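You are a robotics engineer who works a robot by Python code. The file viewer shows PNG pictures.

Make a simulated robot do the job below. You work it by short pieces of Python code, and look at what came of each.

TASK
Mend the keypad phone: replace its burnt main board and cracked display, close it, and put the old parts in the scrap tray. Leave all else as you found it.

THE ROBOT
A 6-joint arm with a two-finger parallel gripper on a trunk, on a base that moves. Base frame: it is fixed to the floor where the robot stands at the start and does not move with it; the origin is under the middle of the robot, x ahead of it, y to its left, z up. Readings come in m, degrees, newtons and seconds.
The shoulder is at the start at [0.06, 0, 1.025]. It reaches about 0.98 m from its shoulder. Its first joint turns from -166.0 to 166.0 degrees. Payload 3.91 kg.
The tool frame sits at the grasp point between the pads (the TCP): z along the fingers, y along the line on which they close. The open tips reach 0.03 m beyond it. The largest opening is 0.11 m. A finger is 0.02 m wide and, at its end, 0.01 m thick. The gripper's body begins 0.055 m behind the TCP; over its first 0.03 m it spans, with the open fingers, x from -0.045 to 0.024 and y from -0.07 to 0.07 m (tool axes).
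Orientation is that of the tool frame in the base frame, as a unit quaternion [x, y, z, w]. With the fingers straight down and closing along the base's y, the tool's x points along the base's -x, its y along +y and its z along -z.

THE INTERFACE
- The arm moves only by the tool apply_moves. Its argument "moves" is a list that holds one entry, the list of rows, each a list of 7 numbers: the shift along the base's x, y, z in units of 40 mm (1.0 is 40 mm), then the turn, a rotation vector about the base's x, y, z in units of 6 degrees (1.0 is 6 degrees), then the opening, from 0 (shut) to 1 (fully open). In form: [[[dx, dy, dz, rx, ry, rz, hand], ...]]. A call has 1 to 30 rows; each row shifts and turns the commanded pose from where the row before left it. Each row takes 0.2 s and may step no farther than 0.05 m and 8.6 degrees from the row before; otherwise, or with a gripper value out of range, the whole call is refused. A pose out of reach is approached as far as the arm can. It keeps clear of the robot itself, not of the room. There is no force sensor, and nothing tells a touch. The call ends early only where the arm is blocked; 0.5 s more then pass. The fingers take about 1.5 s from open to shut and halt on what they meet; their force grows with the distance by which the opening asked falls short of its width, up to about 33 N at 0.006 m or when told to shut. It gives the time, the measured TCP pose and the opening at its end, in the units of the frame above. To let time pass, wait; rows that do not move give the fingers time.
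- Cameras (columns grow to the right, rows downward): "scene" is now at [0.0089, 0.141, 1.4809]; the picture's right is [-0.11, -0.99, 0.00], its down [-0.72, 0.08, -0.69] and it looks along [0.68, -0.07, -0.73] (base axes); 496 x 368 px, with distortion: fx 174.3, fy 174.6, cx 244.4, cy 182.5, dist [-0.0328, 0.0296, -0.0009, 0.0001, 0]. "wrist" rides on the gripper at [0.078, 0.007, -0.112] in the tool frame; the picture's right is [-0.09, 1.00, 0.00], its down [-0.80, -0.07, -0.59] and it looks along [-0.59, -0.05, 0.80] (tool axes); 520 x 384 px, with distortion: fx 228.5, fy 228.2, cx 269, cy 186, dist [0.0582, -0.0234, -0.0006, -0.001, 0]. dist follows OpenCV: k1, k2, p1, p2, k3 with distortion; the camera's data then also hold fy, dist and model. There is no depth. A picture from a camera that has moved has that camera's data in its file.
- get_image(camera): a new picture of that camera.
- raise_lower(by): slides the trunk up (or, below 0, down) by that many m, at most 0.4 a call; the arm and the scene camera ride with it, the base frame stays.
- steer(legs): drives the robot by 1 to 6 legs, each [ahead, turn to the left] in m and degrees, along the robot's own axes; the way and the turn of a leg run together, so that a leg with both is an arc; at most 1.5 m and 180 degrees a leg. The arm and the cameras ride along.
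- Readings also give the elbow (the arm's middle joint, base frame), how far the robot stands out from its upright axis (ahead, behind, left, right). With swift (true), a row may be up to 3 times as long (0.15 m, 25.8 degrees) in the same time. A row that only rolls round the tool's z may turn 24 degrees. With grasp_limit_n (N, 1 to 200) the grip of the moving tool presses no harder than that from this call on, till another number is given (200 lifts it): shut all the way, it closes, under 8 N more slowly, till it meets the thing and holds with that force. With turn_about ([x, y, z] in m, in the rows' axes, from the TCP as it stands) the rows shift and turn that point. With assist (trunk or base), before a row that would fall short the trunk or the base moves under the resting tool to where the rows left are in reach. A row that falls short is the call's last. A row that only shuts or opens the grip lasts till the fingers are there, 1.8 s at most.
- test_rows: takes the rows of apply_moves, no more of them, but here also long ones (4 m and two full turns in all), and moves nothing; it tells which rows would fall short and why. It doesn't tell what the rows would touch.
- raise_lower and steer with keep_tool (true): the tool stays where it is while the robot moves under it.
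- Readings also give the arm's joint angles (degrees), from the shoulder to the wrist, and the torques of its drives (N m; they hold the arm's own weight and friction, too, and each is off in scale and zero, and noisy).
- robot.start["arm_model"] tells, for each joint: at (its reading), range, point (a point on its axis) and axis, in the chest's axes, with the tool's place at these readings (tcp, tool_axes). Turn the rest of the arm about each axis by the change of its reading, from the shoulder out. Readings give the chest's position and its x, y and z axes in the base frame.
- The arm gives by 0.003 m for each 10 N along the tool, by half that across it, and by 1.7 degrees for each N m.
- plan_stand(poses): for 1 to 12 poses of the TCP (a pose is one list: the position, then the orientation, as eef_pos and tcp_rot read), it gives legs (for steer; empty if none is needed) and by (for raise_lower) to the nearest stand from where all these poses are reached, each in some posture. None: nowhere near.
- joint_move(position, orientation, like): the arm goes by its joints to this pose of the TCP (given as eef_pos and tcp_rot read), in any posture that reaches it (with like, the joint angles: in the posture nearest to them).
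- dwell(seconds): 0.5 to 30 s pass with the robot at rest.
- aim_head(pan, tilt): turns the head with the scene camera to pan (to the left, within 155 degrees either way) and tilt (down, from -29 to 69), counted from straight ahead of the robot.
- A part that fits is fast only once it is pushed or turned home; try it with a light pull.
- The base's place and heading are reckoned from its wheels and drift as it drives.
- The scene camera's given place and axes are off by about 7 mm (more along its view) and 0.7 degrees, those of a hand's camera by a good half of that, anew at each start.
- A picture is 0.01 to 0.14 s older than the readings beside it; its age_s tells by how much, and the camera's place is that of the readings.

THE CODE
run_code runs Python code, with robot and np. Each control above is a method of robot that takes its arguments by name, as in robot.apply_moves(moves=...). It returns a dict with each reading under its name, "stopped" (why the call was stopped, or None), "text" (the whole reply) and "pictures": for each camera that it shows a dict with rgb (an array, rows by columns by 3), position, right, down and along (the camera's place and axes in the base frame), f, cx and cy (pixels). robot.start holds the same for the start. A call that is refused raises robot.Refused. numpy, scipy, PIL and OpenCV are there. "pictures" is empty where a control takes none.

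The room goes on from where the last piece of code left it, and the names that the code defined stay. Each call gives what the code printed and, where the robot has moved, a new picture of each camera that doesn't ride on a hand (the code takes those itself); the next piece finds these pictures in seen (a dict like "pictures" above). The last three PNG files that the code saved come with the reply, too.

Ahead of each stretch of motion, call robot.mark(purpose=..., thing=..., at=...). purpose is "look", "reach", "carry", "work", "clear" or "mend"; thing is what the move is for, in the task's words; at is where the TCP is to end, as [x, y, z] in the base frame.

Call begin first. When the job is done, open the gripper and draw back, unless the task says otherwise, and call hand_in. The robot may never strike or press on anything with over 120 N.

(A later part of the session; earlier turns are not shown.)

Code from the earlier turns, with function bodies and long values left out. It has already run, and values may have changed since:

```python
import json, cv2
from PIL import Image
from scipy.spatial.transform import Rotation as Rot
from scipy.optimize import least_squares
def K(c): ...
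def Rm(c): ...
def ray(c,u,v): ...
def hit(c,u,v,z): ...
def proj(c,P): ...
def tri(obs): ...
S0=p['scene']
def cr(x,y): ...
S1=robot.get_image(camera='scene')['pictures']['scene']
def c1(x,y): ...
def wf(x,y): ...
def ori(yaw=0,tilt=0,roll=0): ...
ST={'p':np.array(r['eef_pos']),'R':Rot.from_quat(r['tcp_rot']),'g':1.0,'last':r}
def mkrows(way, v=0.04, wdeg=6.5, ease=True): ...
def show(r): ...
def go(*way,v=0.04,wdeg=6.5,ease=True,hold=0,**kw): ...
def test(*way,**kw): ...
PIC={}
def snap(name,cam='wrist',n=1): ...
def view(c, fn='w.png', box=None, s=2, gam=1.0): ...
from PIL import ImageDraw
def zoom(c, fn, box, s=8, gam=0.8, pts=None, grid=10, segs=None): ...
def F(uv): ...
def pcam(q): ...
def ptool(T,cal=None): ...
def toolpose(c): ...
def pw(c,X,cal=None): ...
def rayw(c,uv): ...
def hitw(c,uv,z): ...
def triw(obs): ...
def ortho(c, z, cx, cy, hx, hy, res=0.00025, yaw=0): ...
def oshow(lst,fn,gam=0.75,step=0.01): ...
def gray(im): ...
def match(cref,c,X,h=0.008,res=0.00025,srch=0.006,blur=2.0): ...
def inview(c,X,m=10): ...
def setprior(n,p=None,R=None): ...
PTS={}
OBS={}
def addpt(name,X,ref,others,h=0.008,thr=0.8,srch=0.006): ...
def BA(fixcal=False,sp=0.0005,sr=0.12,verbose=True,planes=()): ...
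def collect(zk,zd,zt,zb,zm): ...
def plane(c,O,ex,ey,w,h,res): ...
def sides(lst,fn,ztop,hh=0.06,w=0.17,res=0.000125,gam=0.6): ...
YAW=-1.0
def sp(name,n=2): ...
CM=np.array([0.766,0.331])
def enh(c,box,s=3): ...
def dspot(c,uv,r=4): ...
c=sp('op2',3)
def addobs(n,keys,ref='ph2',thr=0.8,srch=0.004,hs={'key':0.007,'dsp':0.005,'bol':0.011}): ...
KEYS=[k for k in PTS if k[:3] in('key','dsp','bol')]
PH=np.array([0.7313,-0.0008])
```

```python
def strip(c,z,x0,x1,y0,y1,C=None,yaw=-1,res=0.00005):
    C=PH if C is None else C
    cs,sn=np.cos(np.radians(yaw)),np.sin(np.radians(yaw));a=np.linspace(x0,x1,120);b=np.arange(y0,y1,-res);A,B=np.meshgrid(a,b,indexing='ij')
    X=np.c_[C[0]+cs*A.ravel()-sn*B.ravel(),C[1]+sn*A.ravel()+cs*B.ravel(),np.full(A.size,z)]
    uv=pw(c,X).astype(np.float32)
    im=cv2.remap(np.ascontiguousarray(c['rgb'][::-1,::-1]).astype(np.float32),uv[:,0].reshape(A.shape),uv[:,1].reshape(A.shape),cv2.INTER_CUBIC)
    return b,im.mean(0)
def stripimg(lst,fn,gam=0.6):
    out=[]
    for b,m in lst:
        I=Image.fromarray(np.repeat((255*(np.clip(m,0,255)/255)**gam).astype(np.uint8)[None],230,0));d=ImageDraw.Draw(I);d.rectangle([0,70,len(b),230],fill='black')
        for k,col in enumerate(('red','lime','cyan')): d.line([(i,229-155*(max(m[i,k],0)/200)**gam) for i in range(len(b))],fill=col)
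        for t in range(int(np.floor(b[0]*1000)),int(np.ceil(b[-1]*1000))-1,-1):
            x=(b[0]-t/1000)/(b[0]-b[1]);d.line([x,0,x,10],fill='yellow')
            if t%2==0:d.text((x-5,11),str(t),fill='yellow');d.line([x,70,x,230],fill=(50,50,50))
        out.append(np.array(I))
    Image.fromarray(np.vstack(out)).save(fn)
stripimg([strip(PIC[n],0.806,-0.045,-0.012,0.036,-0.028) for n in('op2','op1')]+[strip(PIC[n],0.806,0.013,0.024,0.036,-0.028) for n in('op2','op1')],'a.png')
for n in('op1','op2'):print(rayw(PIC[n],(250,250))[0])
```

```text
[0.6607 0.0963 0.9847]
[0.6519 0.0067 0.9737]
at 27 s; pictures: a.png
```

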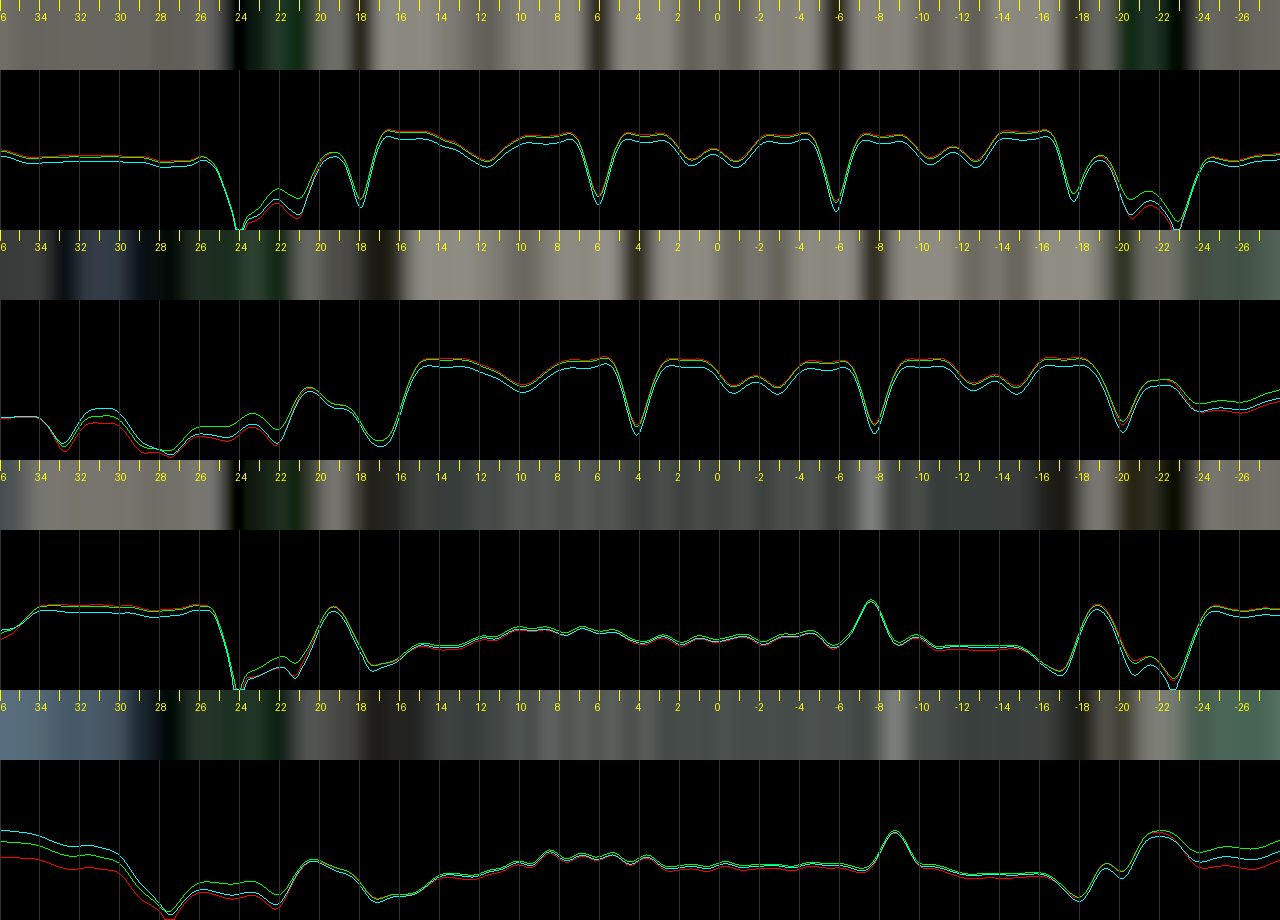

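```python
def loc(dx,dy=0,C=None,yaw=None):
    C=PH if C is None else C;yaw=YAW if yaw is None else yaw
    cs,sn=np.cos(np.radians(yaw)),np.sin(np.radians(yaw));return np.array([C[0]+cs*dx-sn*dy,C[1]+sn*dx+cs*dy])
def locate(n,keys,sp_=0.0008,sr=0.2,ref='ph2',add=True,**kw):
    # pose of one picture from known points
    addobs(n,keys,ref,**kw);ks=[k for k in OBS if n in OBS[k]];c=PIC[n]
    X=np.array([PTS[k] for k in ks]);U=np.array([OBS[k][n] for k in ks])
    f=lambda x:np.r_[x[:3]/sp_,x[3:]/np.radians(sr),((ptool((Rot.from_rotvec(x[3:])*c['R0']).inv().apply(X-c['P0']-x[:3]))-U)/0.15).ravel()]
    s=least_squares(f,np.zeros(6),x_scale=1e-3,loss='soft_l1');c['P']=c['P0']+s.x[:3];c['R']=Rot.from_rotvec(s.x[3:])*c['R0']
    tip=c['P']+c['R'].apply([0,0,0.03])
    print(n,len(ks),'P',c['P'],'tip',tip,'vs cmd mm',np.round((tip+[0,0,.03]-c['cmd'])*1e3,2),'rot',np.round(np.degrees((c['R']*ori(YAW).inv()).as_rotvec()),2),'rms',round(float(np.sqrt((s.fun[6:]**2).mean())*.15),2))
    return tip
for n in('op1','op2','cov_pre','cov_grip'):
    c=PIC[n];tip=c['P']+c['R'].apply([0,0,.03]);print(n,tip,np.round((tip+[0,0,.03]-c['cmd'])*1e3,2),np.round(np.degrees((c['R']*ori(YAW).inv()).as_rotvec()),2))
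KP=loc(-0.0274,0.0002);print(KP)
robot.mark(purpose='reach',thing='keypad of the phone',at=[*KP,0.834])
r=go(([*(KP-[0.0003,0]),0.848],None,0.41),([*(KP-[0.0003,0]),0.8405],None,0.40),v=0.01)
c=sp('kp1');locate('kp1',KEYS);view(c,'w.png',(170,170,330,330),6,0.7)
```

```text
op1 [0.7343 0.0898 0.8424] [-0.68 -0.19  0.42] [0.11 0.04 0.01]
op2 [ 0.7255 -0.0004  0.8316] [ 0.54  0.09 -0.44] [-0.18  0.03  0.08]
cov_pre [ 0.7325 -0.0006  0.7999] [0.65 0.18 0.39] [0.12 0.08 0.05]
cov_grip [ 0.7317 -0.0004  0.7996] [-0.11  0.4   0.09] [ 0.17  0.11 -0.01]
[ 0.7039 -0.0001]
t 29.1 pos [0.7048, -0.0002, 0.8416] err mm [ 1.2 -0.1  1.1] rot err [-0.12 -0.34  0.2 ] w 0.0443 stop None tq [0.39, -13.38, -0.52, -2.36, -0.05, 0.24, -0.27]
no match kp1 boltR 0.75
kp1 9 P [ 0.704  -0.0003  0.8402] tip [ 0.7041 -0.0005  0.8102] vs cmd mm [ 0.48 -0.33 -0.26] rot [-0.26 -0.21  0.01] rms 0.08
at 29 s; pictures: scene, w.png
```

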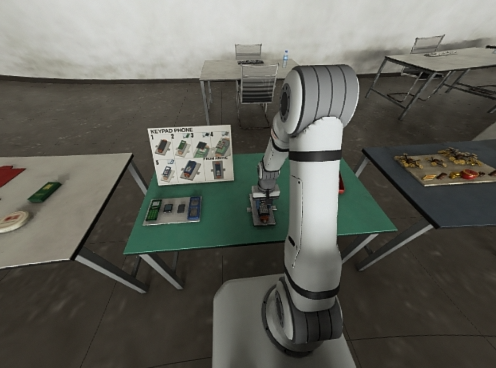

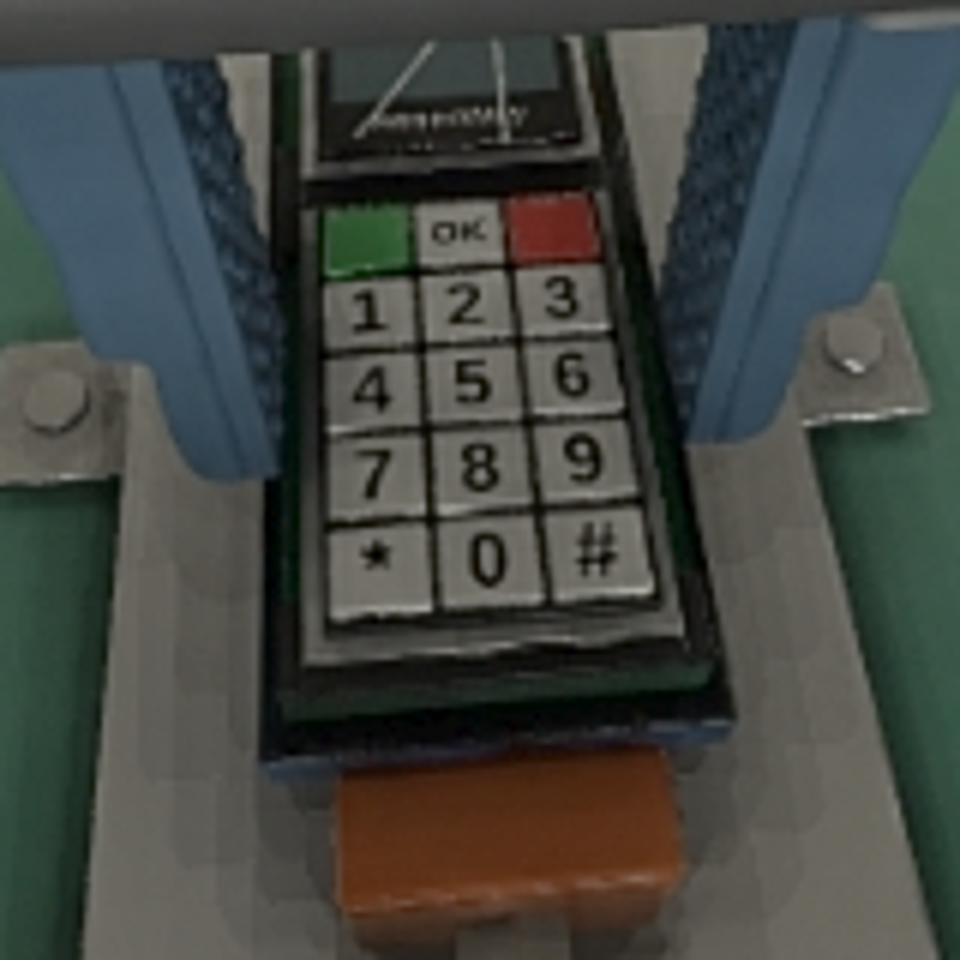

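```python
KPc=KP+[-0.0004,0.0003]
r=go(([*KPc,0.8358],),v=0.003)
c=sp('kp2');locate('kp2',KEYS);view(c,'w.png',(170,170,330,330),6,0.7)
```

```text
t 29.8 pos [0.7046, -0.0007, 0.8349] err mm [ 1.1 -0.9 -0.9] rot err [-0.12 -0.34  0.2 ] w 0.0443 stop None tq [0.69, -13.32, -0.4, -2.33, 0.06, 0.18, -0.31]
no match kp2 boltR 0.74
kp2 9 P [ 0.7041 -0.0002  0.8361] tip [ 0.7042 -0.0004  0.8061] vs cmd mm [ 0.66 -0.55  0.27] rot [-0.29 -0.16  0.03] rms 0.05
at 30 s; pictures: scene, w.png
```

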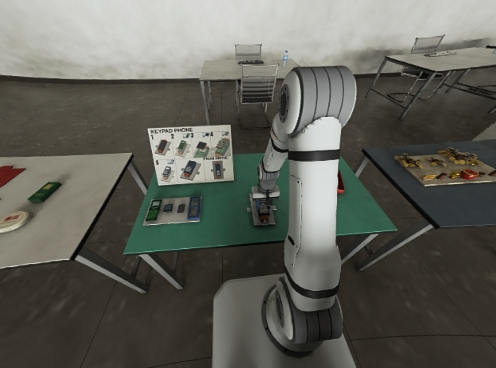

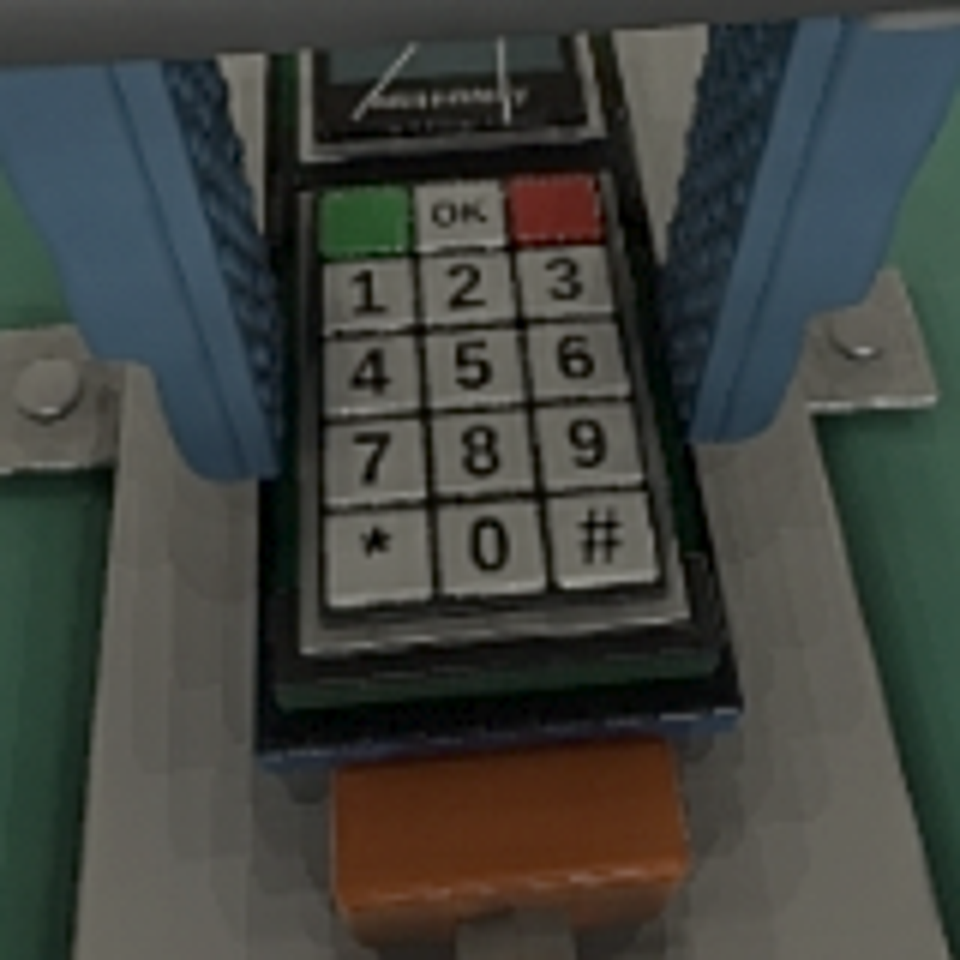

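```python
r=go(([*KPc,0.8338],),v=0.003)
c=sp('kp3');locate('kp3',KEYS)
```

```text
t 30.2 pos [0.7046, -0.0007, 0.8348] err mm [ 1.1 -0.9  1. ] rot err [-0.12 -0.34  0.2 ] w 0.0442 stop None tq [0.65, -10.82, -0.33, -1.98, 0.01, -0.12, -0.33]
no match kp3 boltR 0.69
kp3 9 P [ 0.7042 -0.0003  0.8356] tip [ 0.7043 -0.0004  0.8056] vs cmd mm [ 0.78 -0.55  1.85] rot [-0.17 -0.15  0.05] rms 0.04
at 30 s; pictures: scene
```

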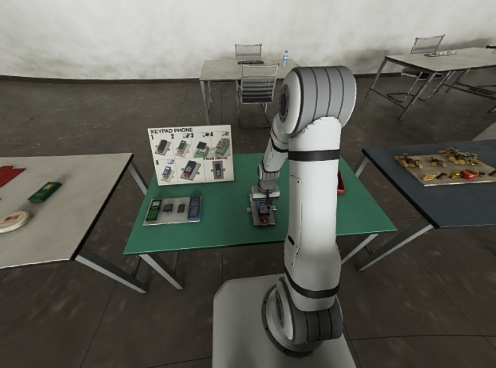

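```python
r=go(([*KPc,0.8363],),v=0.003)
r=go((None,None,0.0),grasp_limit_n=20)
c=sp('kp_grip');locate('kp_grip',KEYS);KPG=ST['p'].copy()
if 0.036<r['width']<0.042:
    robot.mark(purpose='work',thing='keypad of the phone',at=[*KPc,0.848])
    r=go(([*KPc,0.848],),v=0.003)
    c=sp('kp_up')
    Image.fromarray(np.hstack([np.array(zoom(PIC[n],None,(190,170,320,330),5,0.7)) for n in('kp_grip','kp_up')])).save('w.png')
```

```text
t 30.7 pos [0.7042, -0.0008, 0.8371] err mm [ 0.7 -1.   0.8] rot err [-0.12 -0.34  0.2 ] w 0.0443 stop None tq [-0.07, -12.7, -0.33, -2.21, -0.13, 0.17, -0.24]
t 31.5 pos [0.7042, -0.0007, 0.8369] err mm [ 0.7 -0.9  0.6] rot err [-0.12 -0.34  0.2 ] w 0.0393 stop None tq [0.42, -13.07, -0.58, -2.24, -0.03, 0.03, -0.24]
kp_grip 10 P [0.7043 0.0003 0.8361] tip [0.7044 0.0001 0.8061] vs cmd mm [ 0.94 -0.1  -0.2 ] rot [-0.4  -0.23 -0.06] rms 0.07
t 32.9 pos [0.705, -0.001, 0.8484] err mm [ 1.5 -1.2  0.4] rot err [-0.12 -0.34  0.2 ] w 0.0393 stop None tq [0.56, -12.89, -0.57, -2.37, 0.0, 0.29, -0.26]
at 33 s; pictures: scene, w.png
```

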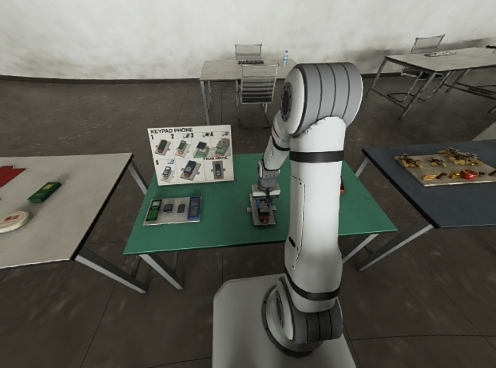

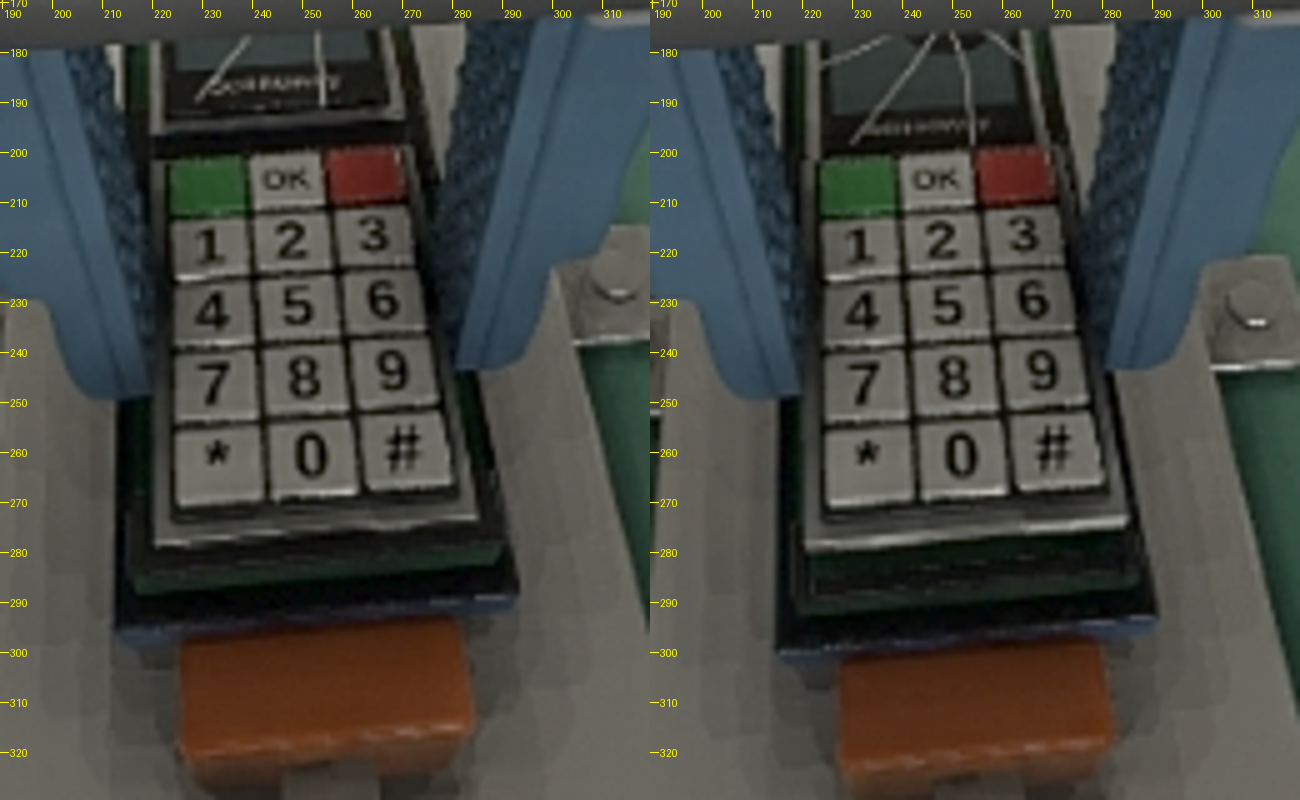

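```python
def mosaic(lst,fn,s=8,gam=0.8):
    A=[np.array(zoom(PIC[n],None,b,s,gam)) for n,b in lst];H=max(a.shape[0] for a in A)
    Image.fromarray(np.hstack([np.pad(a,((0,H-a.shape[0]),(0,4),(0,0))) for a in A])).save(fn)
for z in (0.7667,):
    oshow([(PIC[n],z,0.768,0.394,0.04,0.027,0.00015,-1) for n in('mat0','cov_m1','cov_m2','cov_m5')],'a.png')
stripimg([strip(PIC[n],0.7667,-0.018,-0.002,0.03,-0.03,C=(0.768,0.394)) for n in('mat0','cov_m1','cov_m2','cov_m5')],'b.png')
for n in('mat0','cov_m1','cov_m2','cov_m5'):print(rayw(PIC[n],(250,250))[0])
```

```text
[0.6975 0.3417 1.0582]
[0.6936 0.3382 0.9246]
[0.6927 0.3382 0.9068]
[0.6927 0.3369 0.9475]
at 33 s; pictures: a.png, b.png
```

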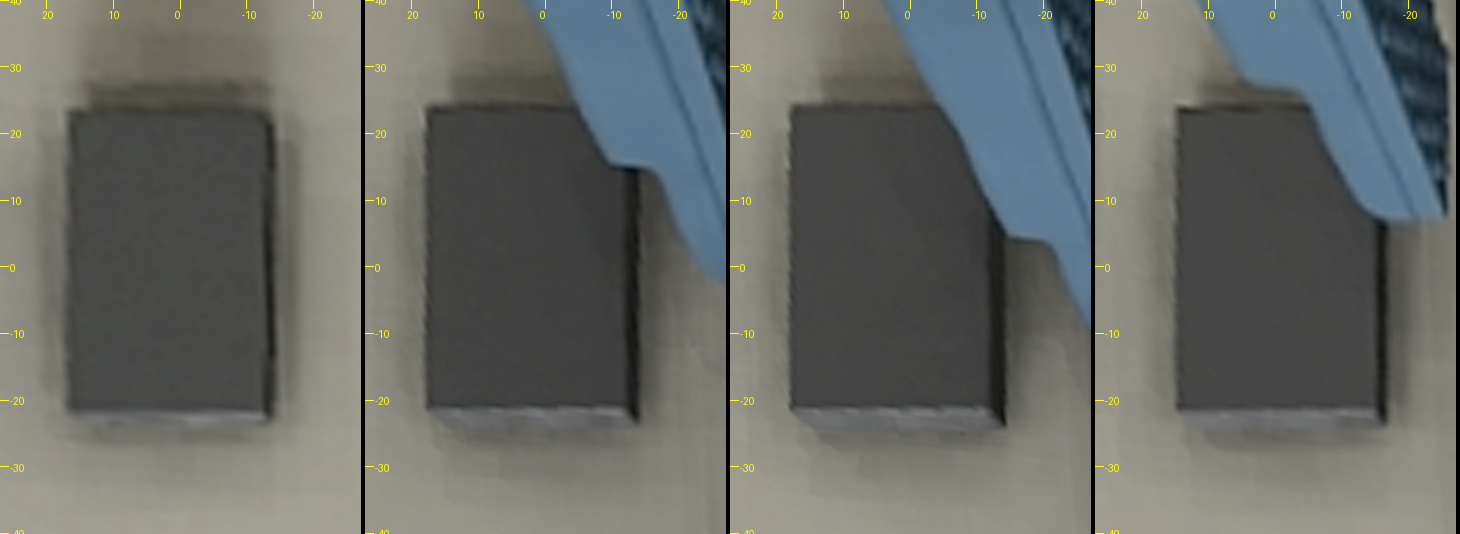

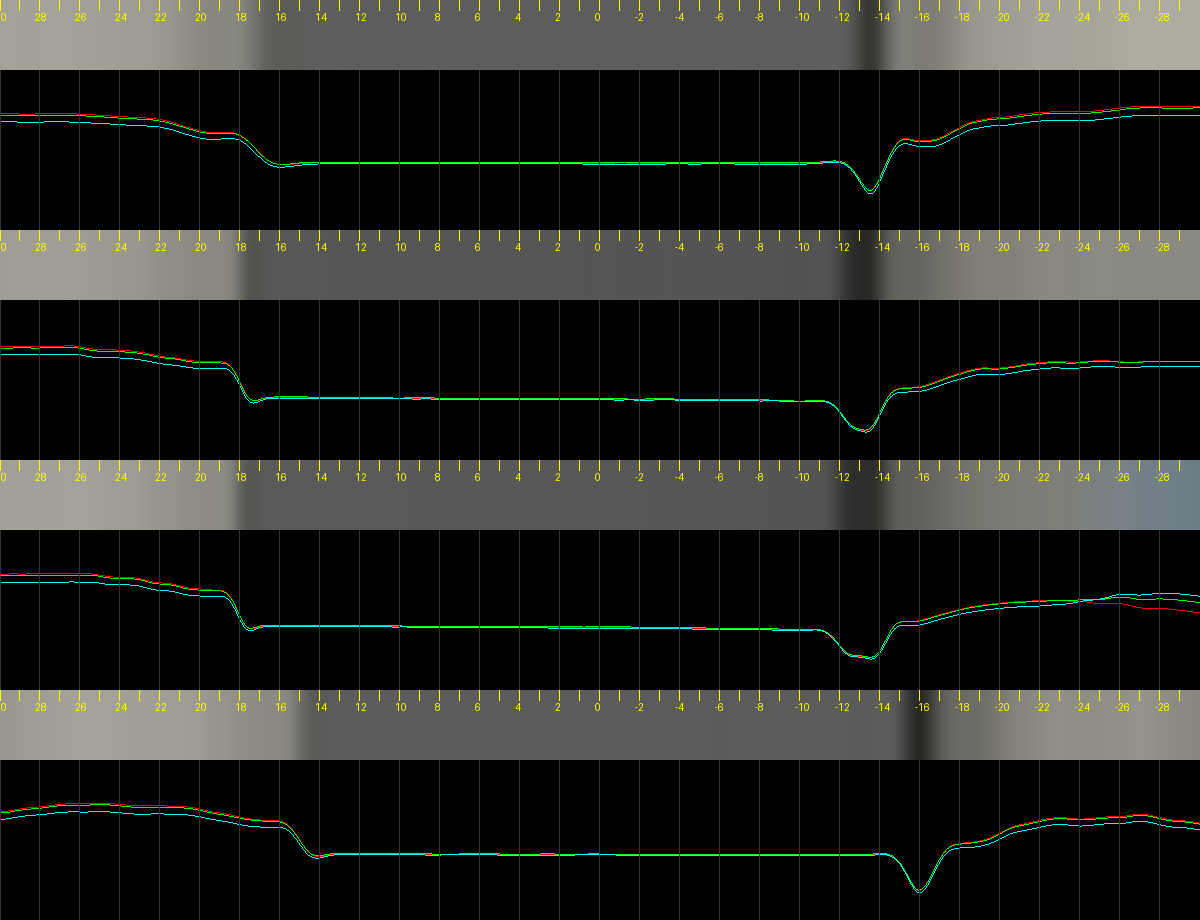

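```python
KM=np.array([0.768,0.393])
robot.mark(purpose='carry',thing='keypad of the phone',at=[*KM,0.803])
r=go(([0.706,0.006,0.863],),([0.714,0.05,0.872],),([0.763,0.355,0.858],),([*KM,0.835],),([*KM,0.808],))
c=sp('kp_m1');view(c,'a.png',(0,160,400,384),3,0.8)
r=go(([*KM,0.8030],),v=0.003)
c=sp('kp_m2');view(c,'w.png',(0,160,400,384),3,0.8);print(PIC['kp_m1']['P0'],c['P0'])
```

```text
t 36.1 pos [0.7675, 0.3939, 0.8087] err mm [-0.5  0.9  0.7] rot err [-0.   -0.23  0.08] w 0.0393 stop None tq [0.69, -20.35, -0.48, -3.98, -0.05, 0.12, -0.27]
t 36.7 pos [0.7696, 0.3925, 0.8021] err mm [ 1.6 -0.5 -0.9] rot err [-0.   -0.23  0.08] w 0.0393 stop None tq [0.51, -20.07, -0.42, -3.9, -0.12, 0.04, -0.22]
[0.7681 0.3938 0.8083] [0.7686 0.3933 0.8026]
at 37 s; pictures: scene, a.png, w.png
```

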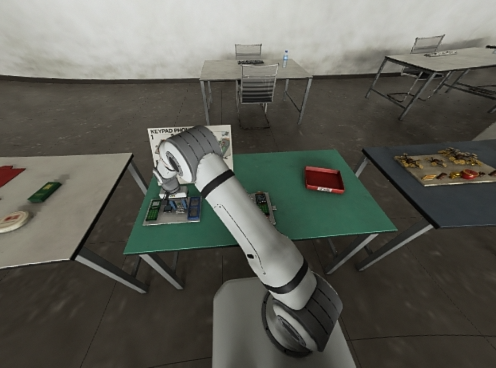

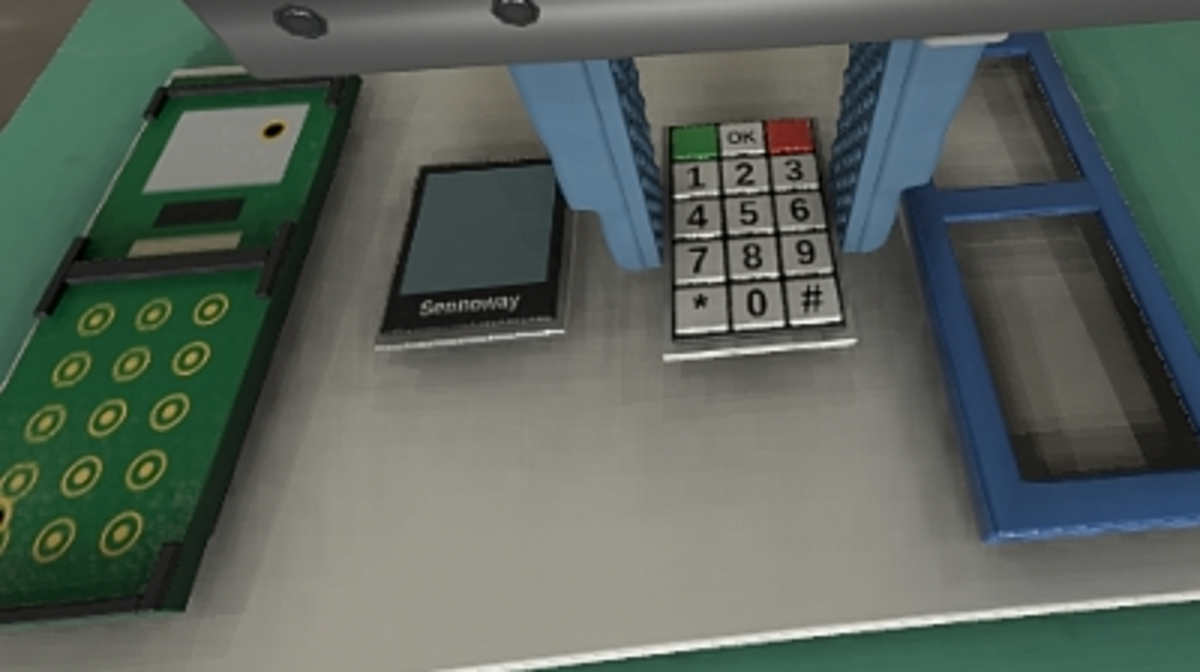

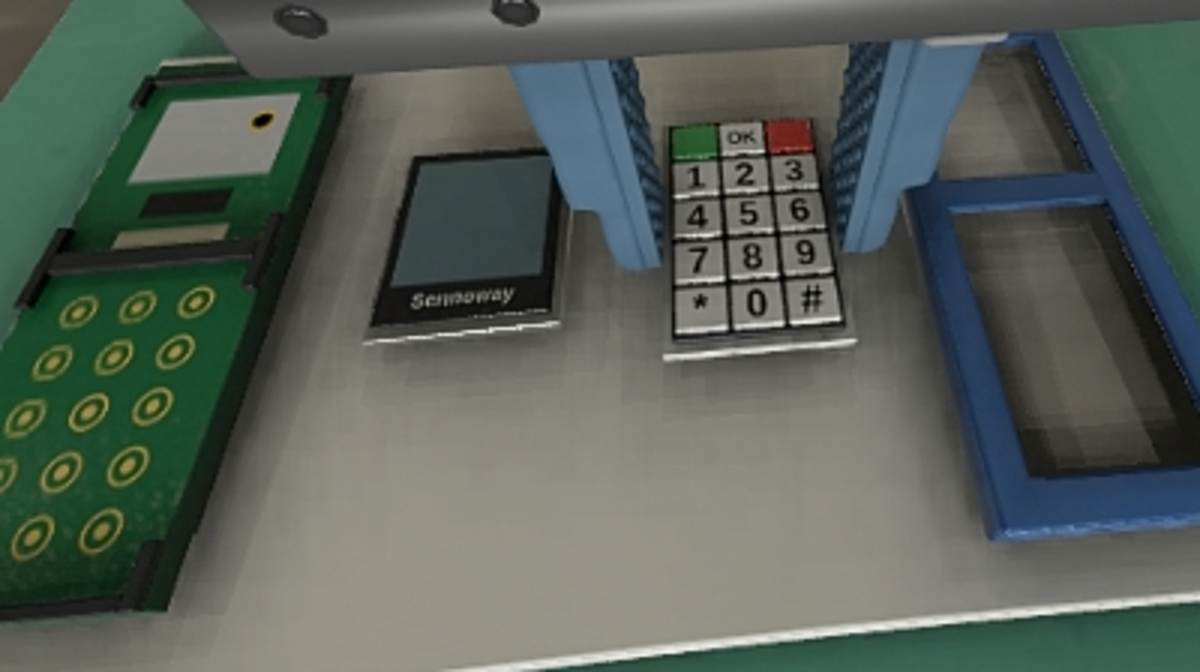

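```python
KPM=ST['p'].copy()
robot.mark(purpose='clear',thing='keypad of the phone',at=[*KM,0.835])
r=go((None,None,0.43))
c=sp('kp_m3')
r=go(([*KM,0.812],),([KM[0],KM[1]-0.002,0.838],),v=0.025)
c=sp('kp_m4',3);view(c,'a.png',(0,160,400,384),3,0.8)
DP=loc(0.0293,0.0003)
robot.mark(purpose='reach',thing='cracked display',at=[*DP,0.8363])
r=go(([0.765,0.35,0.868],),([0.757,0.04,0.872],None,0.41),([*(DP-[0.004,0]),0.858],None,0.40))
c=sp('d1',3);locate('d1',[k for k in KEYS if k[:3]!='key']);view(c,'w.png',(170,170,330,384),5,0.7)
```

```text
t 37.5 pos [0.7674, 0.3939, 0.8014] err mm [-0.6  0.9 -1.6] rot err [-0.   -0.23  0.08] w 0.0471 stop None tq [0.62, -19.44, -0.52, -3.9, -0.05, 0.22, -0.29]
t 38.3 pos [0.7689, 0.3911, 0.8384] err mm [0.9 0.1 0.4] rot err [-0.   -0.11 -0.03] w 0.0471 stop None tq [0.47, -19.96, -0.63, -3.68, -0.08, 0.3, -0.24]
t 41.3 pos [0.7562, -0.0008, 0.8581] err mm [-0.4  0.2  0.1] rot err [-0.   -0.11  0.08] w 0.0439 stop None tq [0.11, -14.5, -0.33, -3.08, -0.12, 0.18, -0.25]
d1 4 P [ 0.7562 -0.0005  0.8582] tip [ 0.7565 -0.0006  0.8282] vs cmd mm [-0.15  0.41  0.18] rot [-0.15 -0.47  0.01] rms 0.19
at 41 s; pictures: scene, a.png, w.png
```

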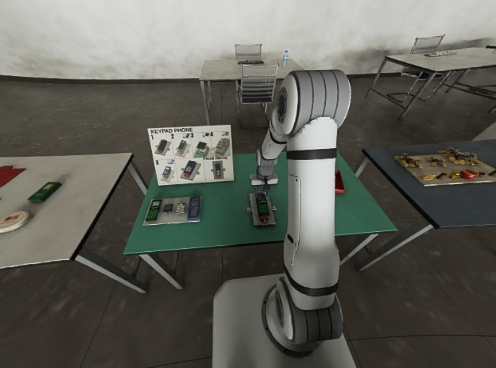

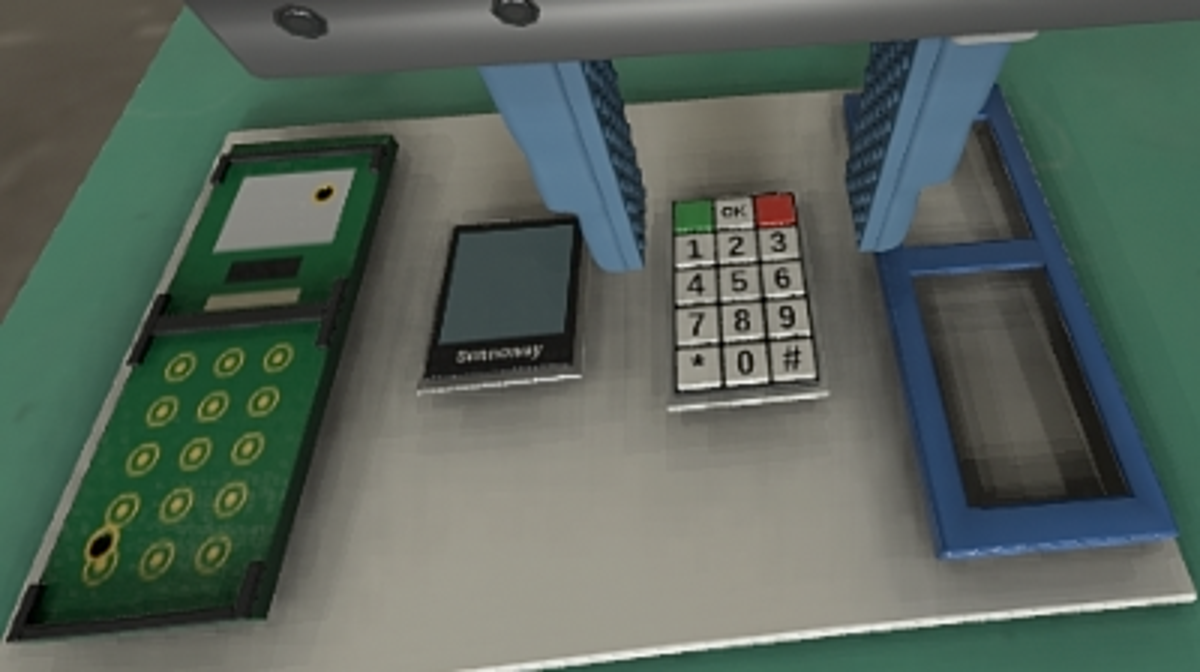

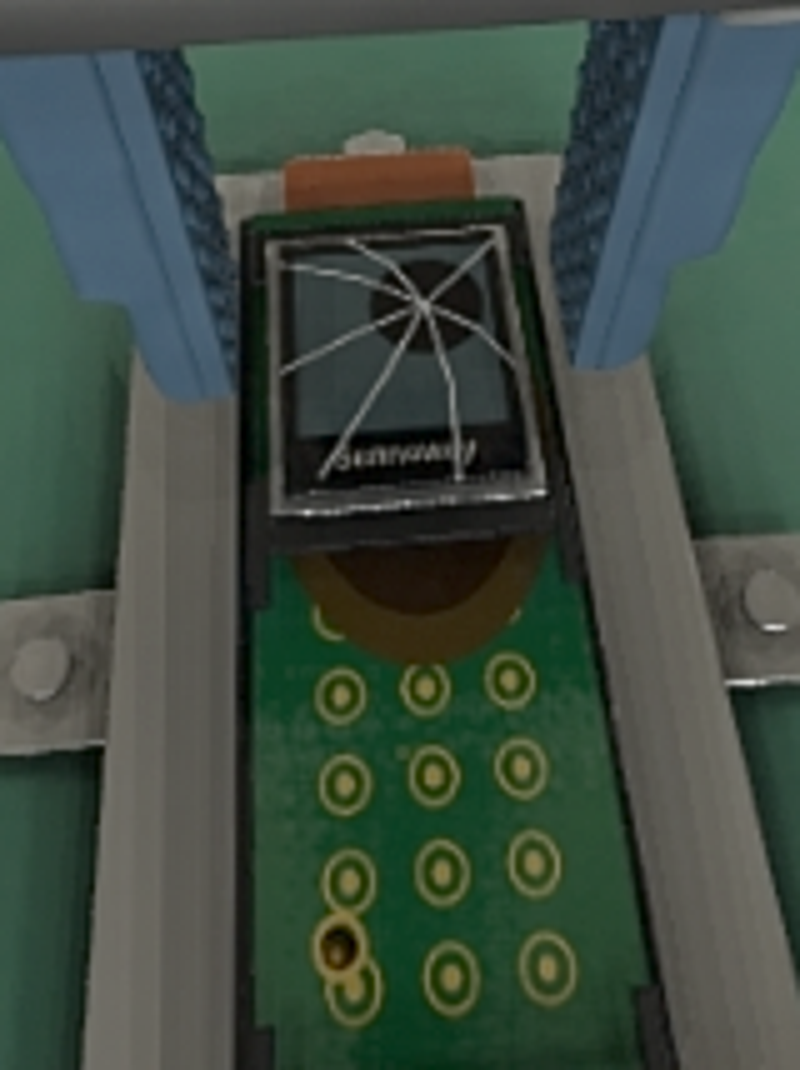

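```python
DPc=DP+[0,-0.0002]
r=go(([*DPc,0.846],),([*DPc,0.8364],),v=0.008)
c=sp('d2');locate('d2',['dsp0','dsp1','boltL','boltR'])
r=go((None,None,0.0),grasp_limit_n=25)
c=sp('d_grip',3);locate('d_grip',['dsp0','dsp1','boltL','boltR']);DPG=ST['p'].copy()
if 0.036<r['width']<0.042:
    robot.mark(purpose='work',thing='cracked display',at=[*DPc,0.85])
    r=go(([*DPc,0.85],),v=0.003)
    c=sp('d_up',3)
    Image.fromarray(np.hstack([np.array(zoom(PIC[n],None,(190,170,330,384),5,0.7)) for n in('d_grip','d_up')])).save('w.png')
```

```text
t 42.4 pos [0.7623, -0.001, 0.835] err mm [ 1.7  0.2 -1.4] rot err [-0.   -0.11  0.08] w 0.0439 stop None tq [0.63, -14.87, -0.56, -3.19, -0.02, 0.03, -0.3]
d2 4 P [ 0.7611 -0.0009  0.8364] tip [ 0.7614 -0.001   0.8064] vs cmd mm [ 0.76  0.2  -0.03] rot [-0.13 -0.47  0.03] rms 0.11
t 43.3 pos [0.7622, -0.0009, 0.8349] err mm [ 1.6  0.3 -1.5] rot err [-0.   -0.11  0.08] w 0.039 stop None tq [0.42, -15.36, -0.33, -2.83, 0.04, 0.22, -0.31]
d_grip 4 P [ 0.7614 -0.0009  0.8361] tip [ 0.7615 -0.0009  0.8061] vs cmd mm [ 0.92  0.27 -0.31] rot [-0.16 -0.26  0.04] rms 0.06
t 44.7 pos [0.7613, -0.0013, 0.8491] err mm [ 0.7 -0.1 -0.9] rot err [-0.   -0.11  0.08] w 0.039 stop None tq [0.67, -14.65, -0.36, -3.13, -0.02, 0.28, -0.29]
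at 45 s; pictures: scene, w.png
```

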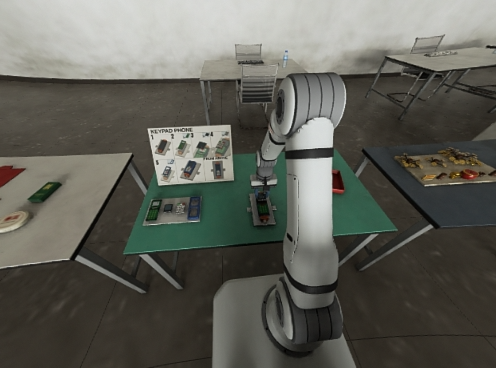

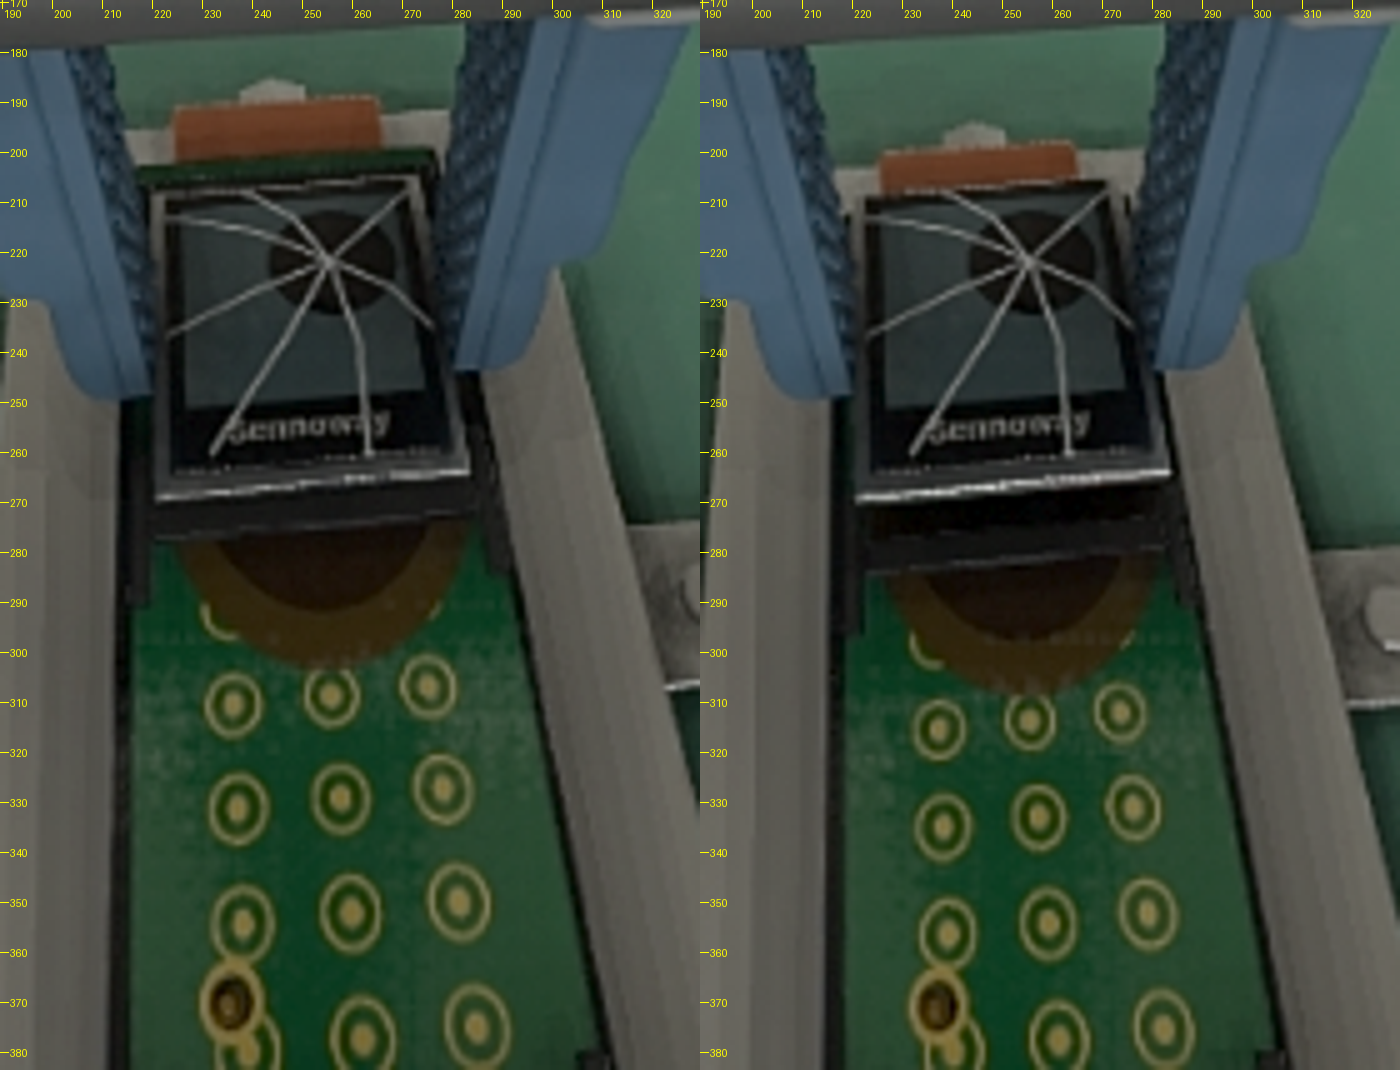

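```python
S2=snap('S2','scene')
for z in (0.787,):
    oshow([(PIC[n],z,0.91,-0.37,0.12,0.14,0.0006,0) for n in('W1','ph0','ph2')],'a.png',step=0.02)
def ortho_s(c,z,cx,cy,hx,hy,res):
    a=np.arange(hx,-hx-1e-9,-res);b=np.arange(hy,-hy-1e-9,-res);A,B=np.meshgrid(a,b,indexing='ij')
    uv=proj(c,np.c_[cx+A.ravel(),cy+B.ravel(),np.full(A.size,z)]).astype(np.float32)
    return cv2.remap(c['rgb'],uv[:,0].reshape(A.shape),uv[:,1].reshape(A.shape),cv2.INTER_CUBIC)
Image.fromarray(np.hstack([ortho_s(c,0.787,0.91,-0.37,0.12,0.14,0.0006) for c in (S0,S1,S2)])).save('b.png')
print(hit(S0,*cr(783,483),0.7605),PTS['boltR'])
```

```text
[ 0.7362 -0.0595  0.7605] [ 0.7309 -0.0632  0.7605]
at 45 s; pictures: a.png, b.png
```

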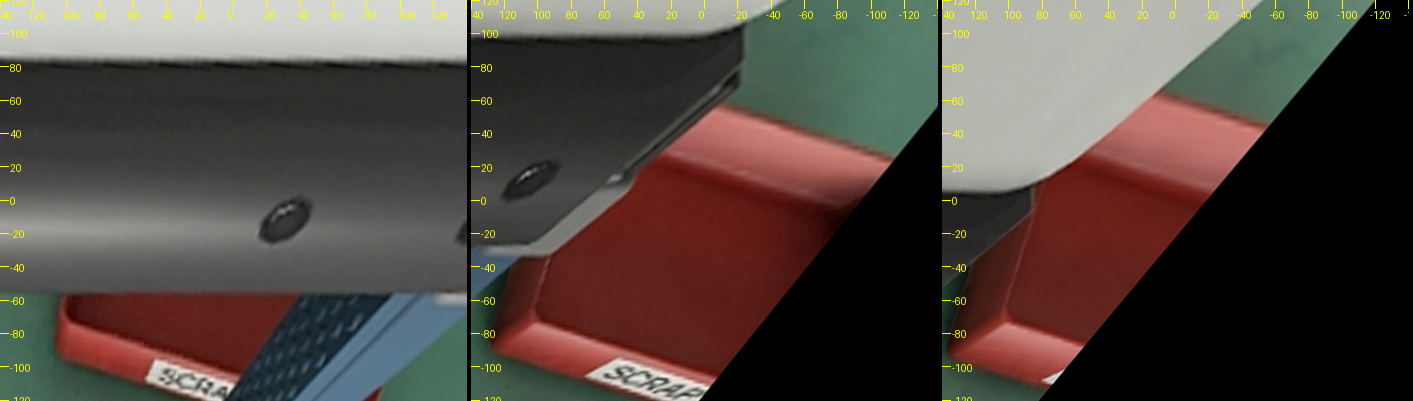

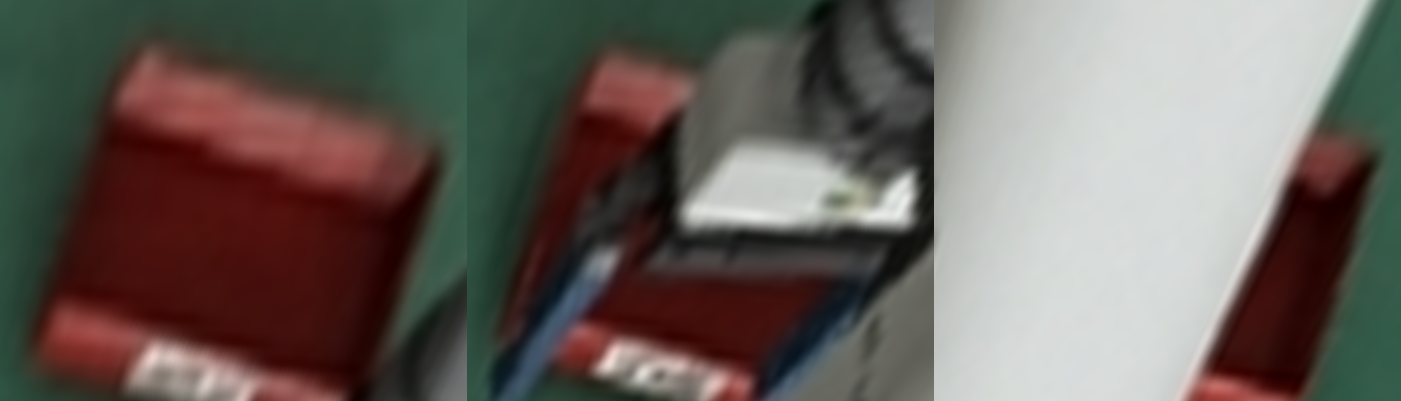

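```python
TC=np.array([0.887,-0.381]);TY=-19
TD=loc(-0.005,-0.035,TC,TY);print(TD)
way=(([0.764,-0.01,0.866],),([0.78,-0.06,0.875],ori(-4)),([TD[0]-0.015,TD[1]+0.04,0.865],ori(-18)),([*TD,0.85],ori(TY)))
test(*way,([*TD,0.79],))
robot.mark(purpose='carry',thing='cracked display to the scrap tray',at=[*TD,0.796])
r=go(*way)
c=sp('t1');view(c,'w.png',None,2,0.8)
oshow([(PIC[n],0.787,*TC,0.11,0.11,0.0004,TY) for n in('t1','ph0','W1')],'a.png',step=0.02)
```

```text
[ 0.8709 -0.4125]
14 every row is in reach
t 47.7 pos [0.8716, -0.4111, 0.85] err mm [0.7 1.4 0. ] rot err [-0.15 -0.21  0.11] w 0.039 stop None tq [0.17, -22.49, -0.68, -4.65, -0.11, 0.05, -0.24]
at 48 s; pictures: scene, w.png, a.png
```

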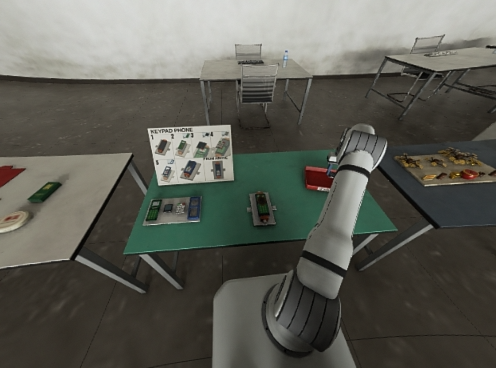

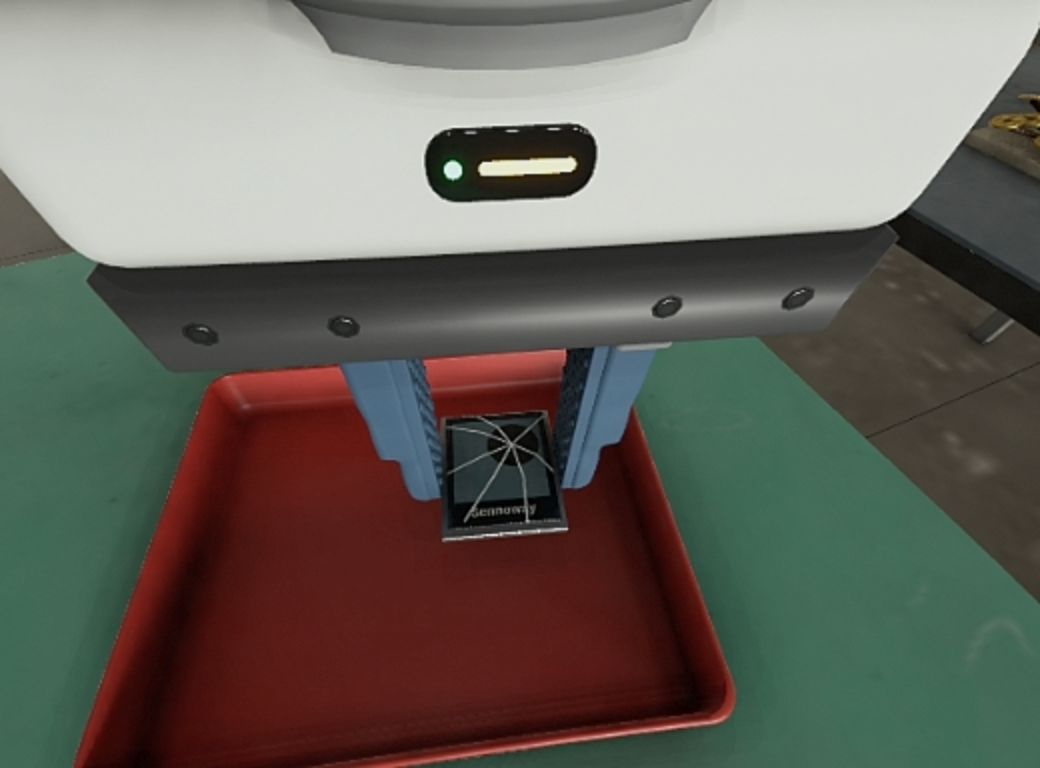

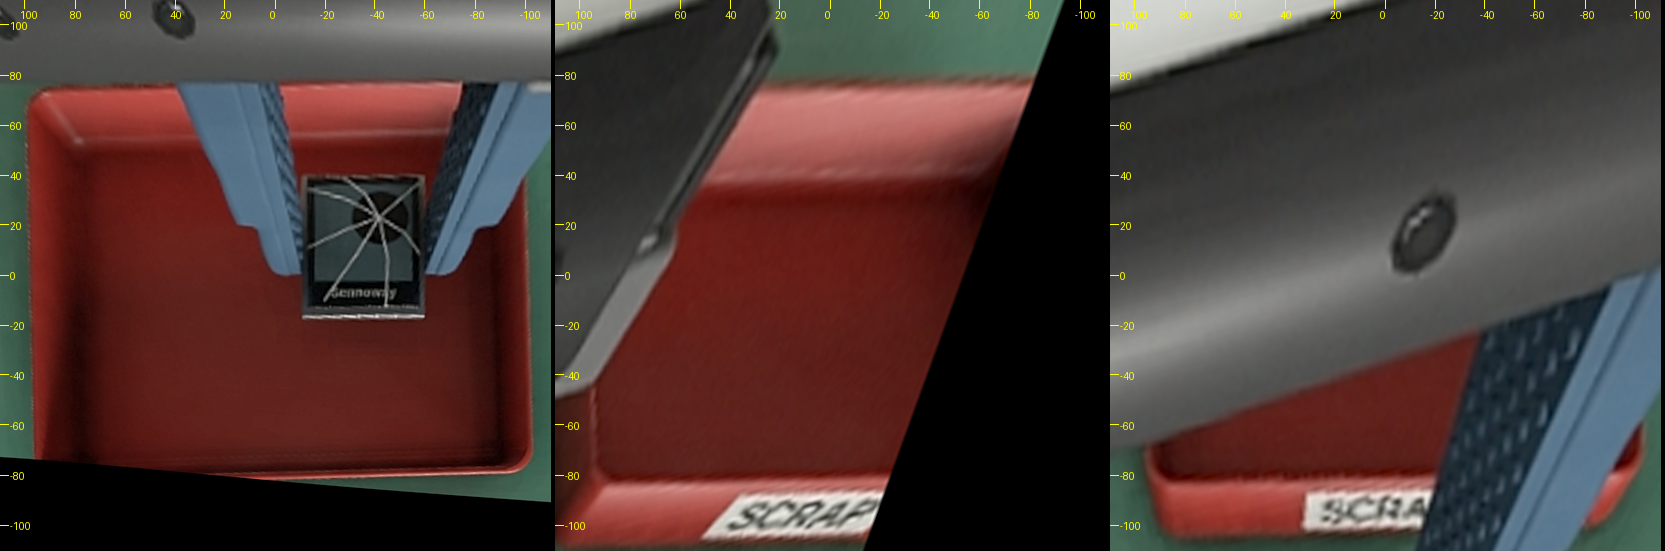

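```python
TD=loc(-0.005,-0.041,TC,TY)
r=go(([*TD,0.82],),([*TD,0.7952],),v=0.02)
c=sp('t2')
robot.mark(purpose='clear',thing='cracked display',at=[*TD,0.85])
r=go((None,None,0.44))
c=sp('t3')
Image.fromarray(np.hstack([np.array(zoom(PIC[n],None,(170,170,370,330),3,0.7)) for n in('t2','t3')])).save('a.png')
BP=loc(-0.001,0.0003)
robot.mark(purpose='reach',thing='burnt main board',at=[*BP,0.86])
r=go(([*TD,0.825],),([TD[0]-0.005,TD[1]+0.015,0.855],),([TD[0]-0.03,TD[1]+0.07,0.868],ori(-16)),([0.745,-0.085,0.868],ori(-2),0.52))
c=sp('b0',3);view(c,'b.png',(0,170,260,384),4,0.7)
r=go(([0.733,-0.012,0.864],ori(YAW)),([*BP,0.858],None,0.52),v=0.03)
c=sp('b1',3);view(c,'w.png',(170,170,330,384),5,0.7)
```

```text
t 48.8 pos [0.8693, -0.4171, 0.7949] err mm [ 0.4  1.  -0.3] rot err [-0.15 -0.21  0.11] w 0.039 stop None tq [0.72, -23.17, -0.43, -4.58, -0.04, 0.02, -0.28]
t 49.6 pos [0.8694, -0.4171, 0.7949] err mm [ 0.5  1.  -0.3] rot err [-0.15 -0.21  0.11] w 0.048 stop None tq [0.64, -22.82, -0.66, -4.72, -0.04, 0.17, -0.26]
t 52.5 pos [0.7465, -0.0855, 0.8688] err mm [ 1.5 -0.5  0.8] rot err [ 0.11 -0.35 -0.29] w 0.0562 stop None tq [0.92, -13.66, -0.54, -3.17, 0.01, 0.29, -0.27]
t 53.8 pos [0.7302, 0.0012, 0.8594] err mm [-0.1  1.7  1.4] rot err [-0.23 -0.23  0.08] w 0.0562 stop None tq [1.1, -13.26, -0.51, -2.92, -0.02, 0.3, -0.3]
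at 54 s; pictures: scene, a.png, b.png, w.png
```

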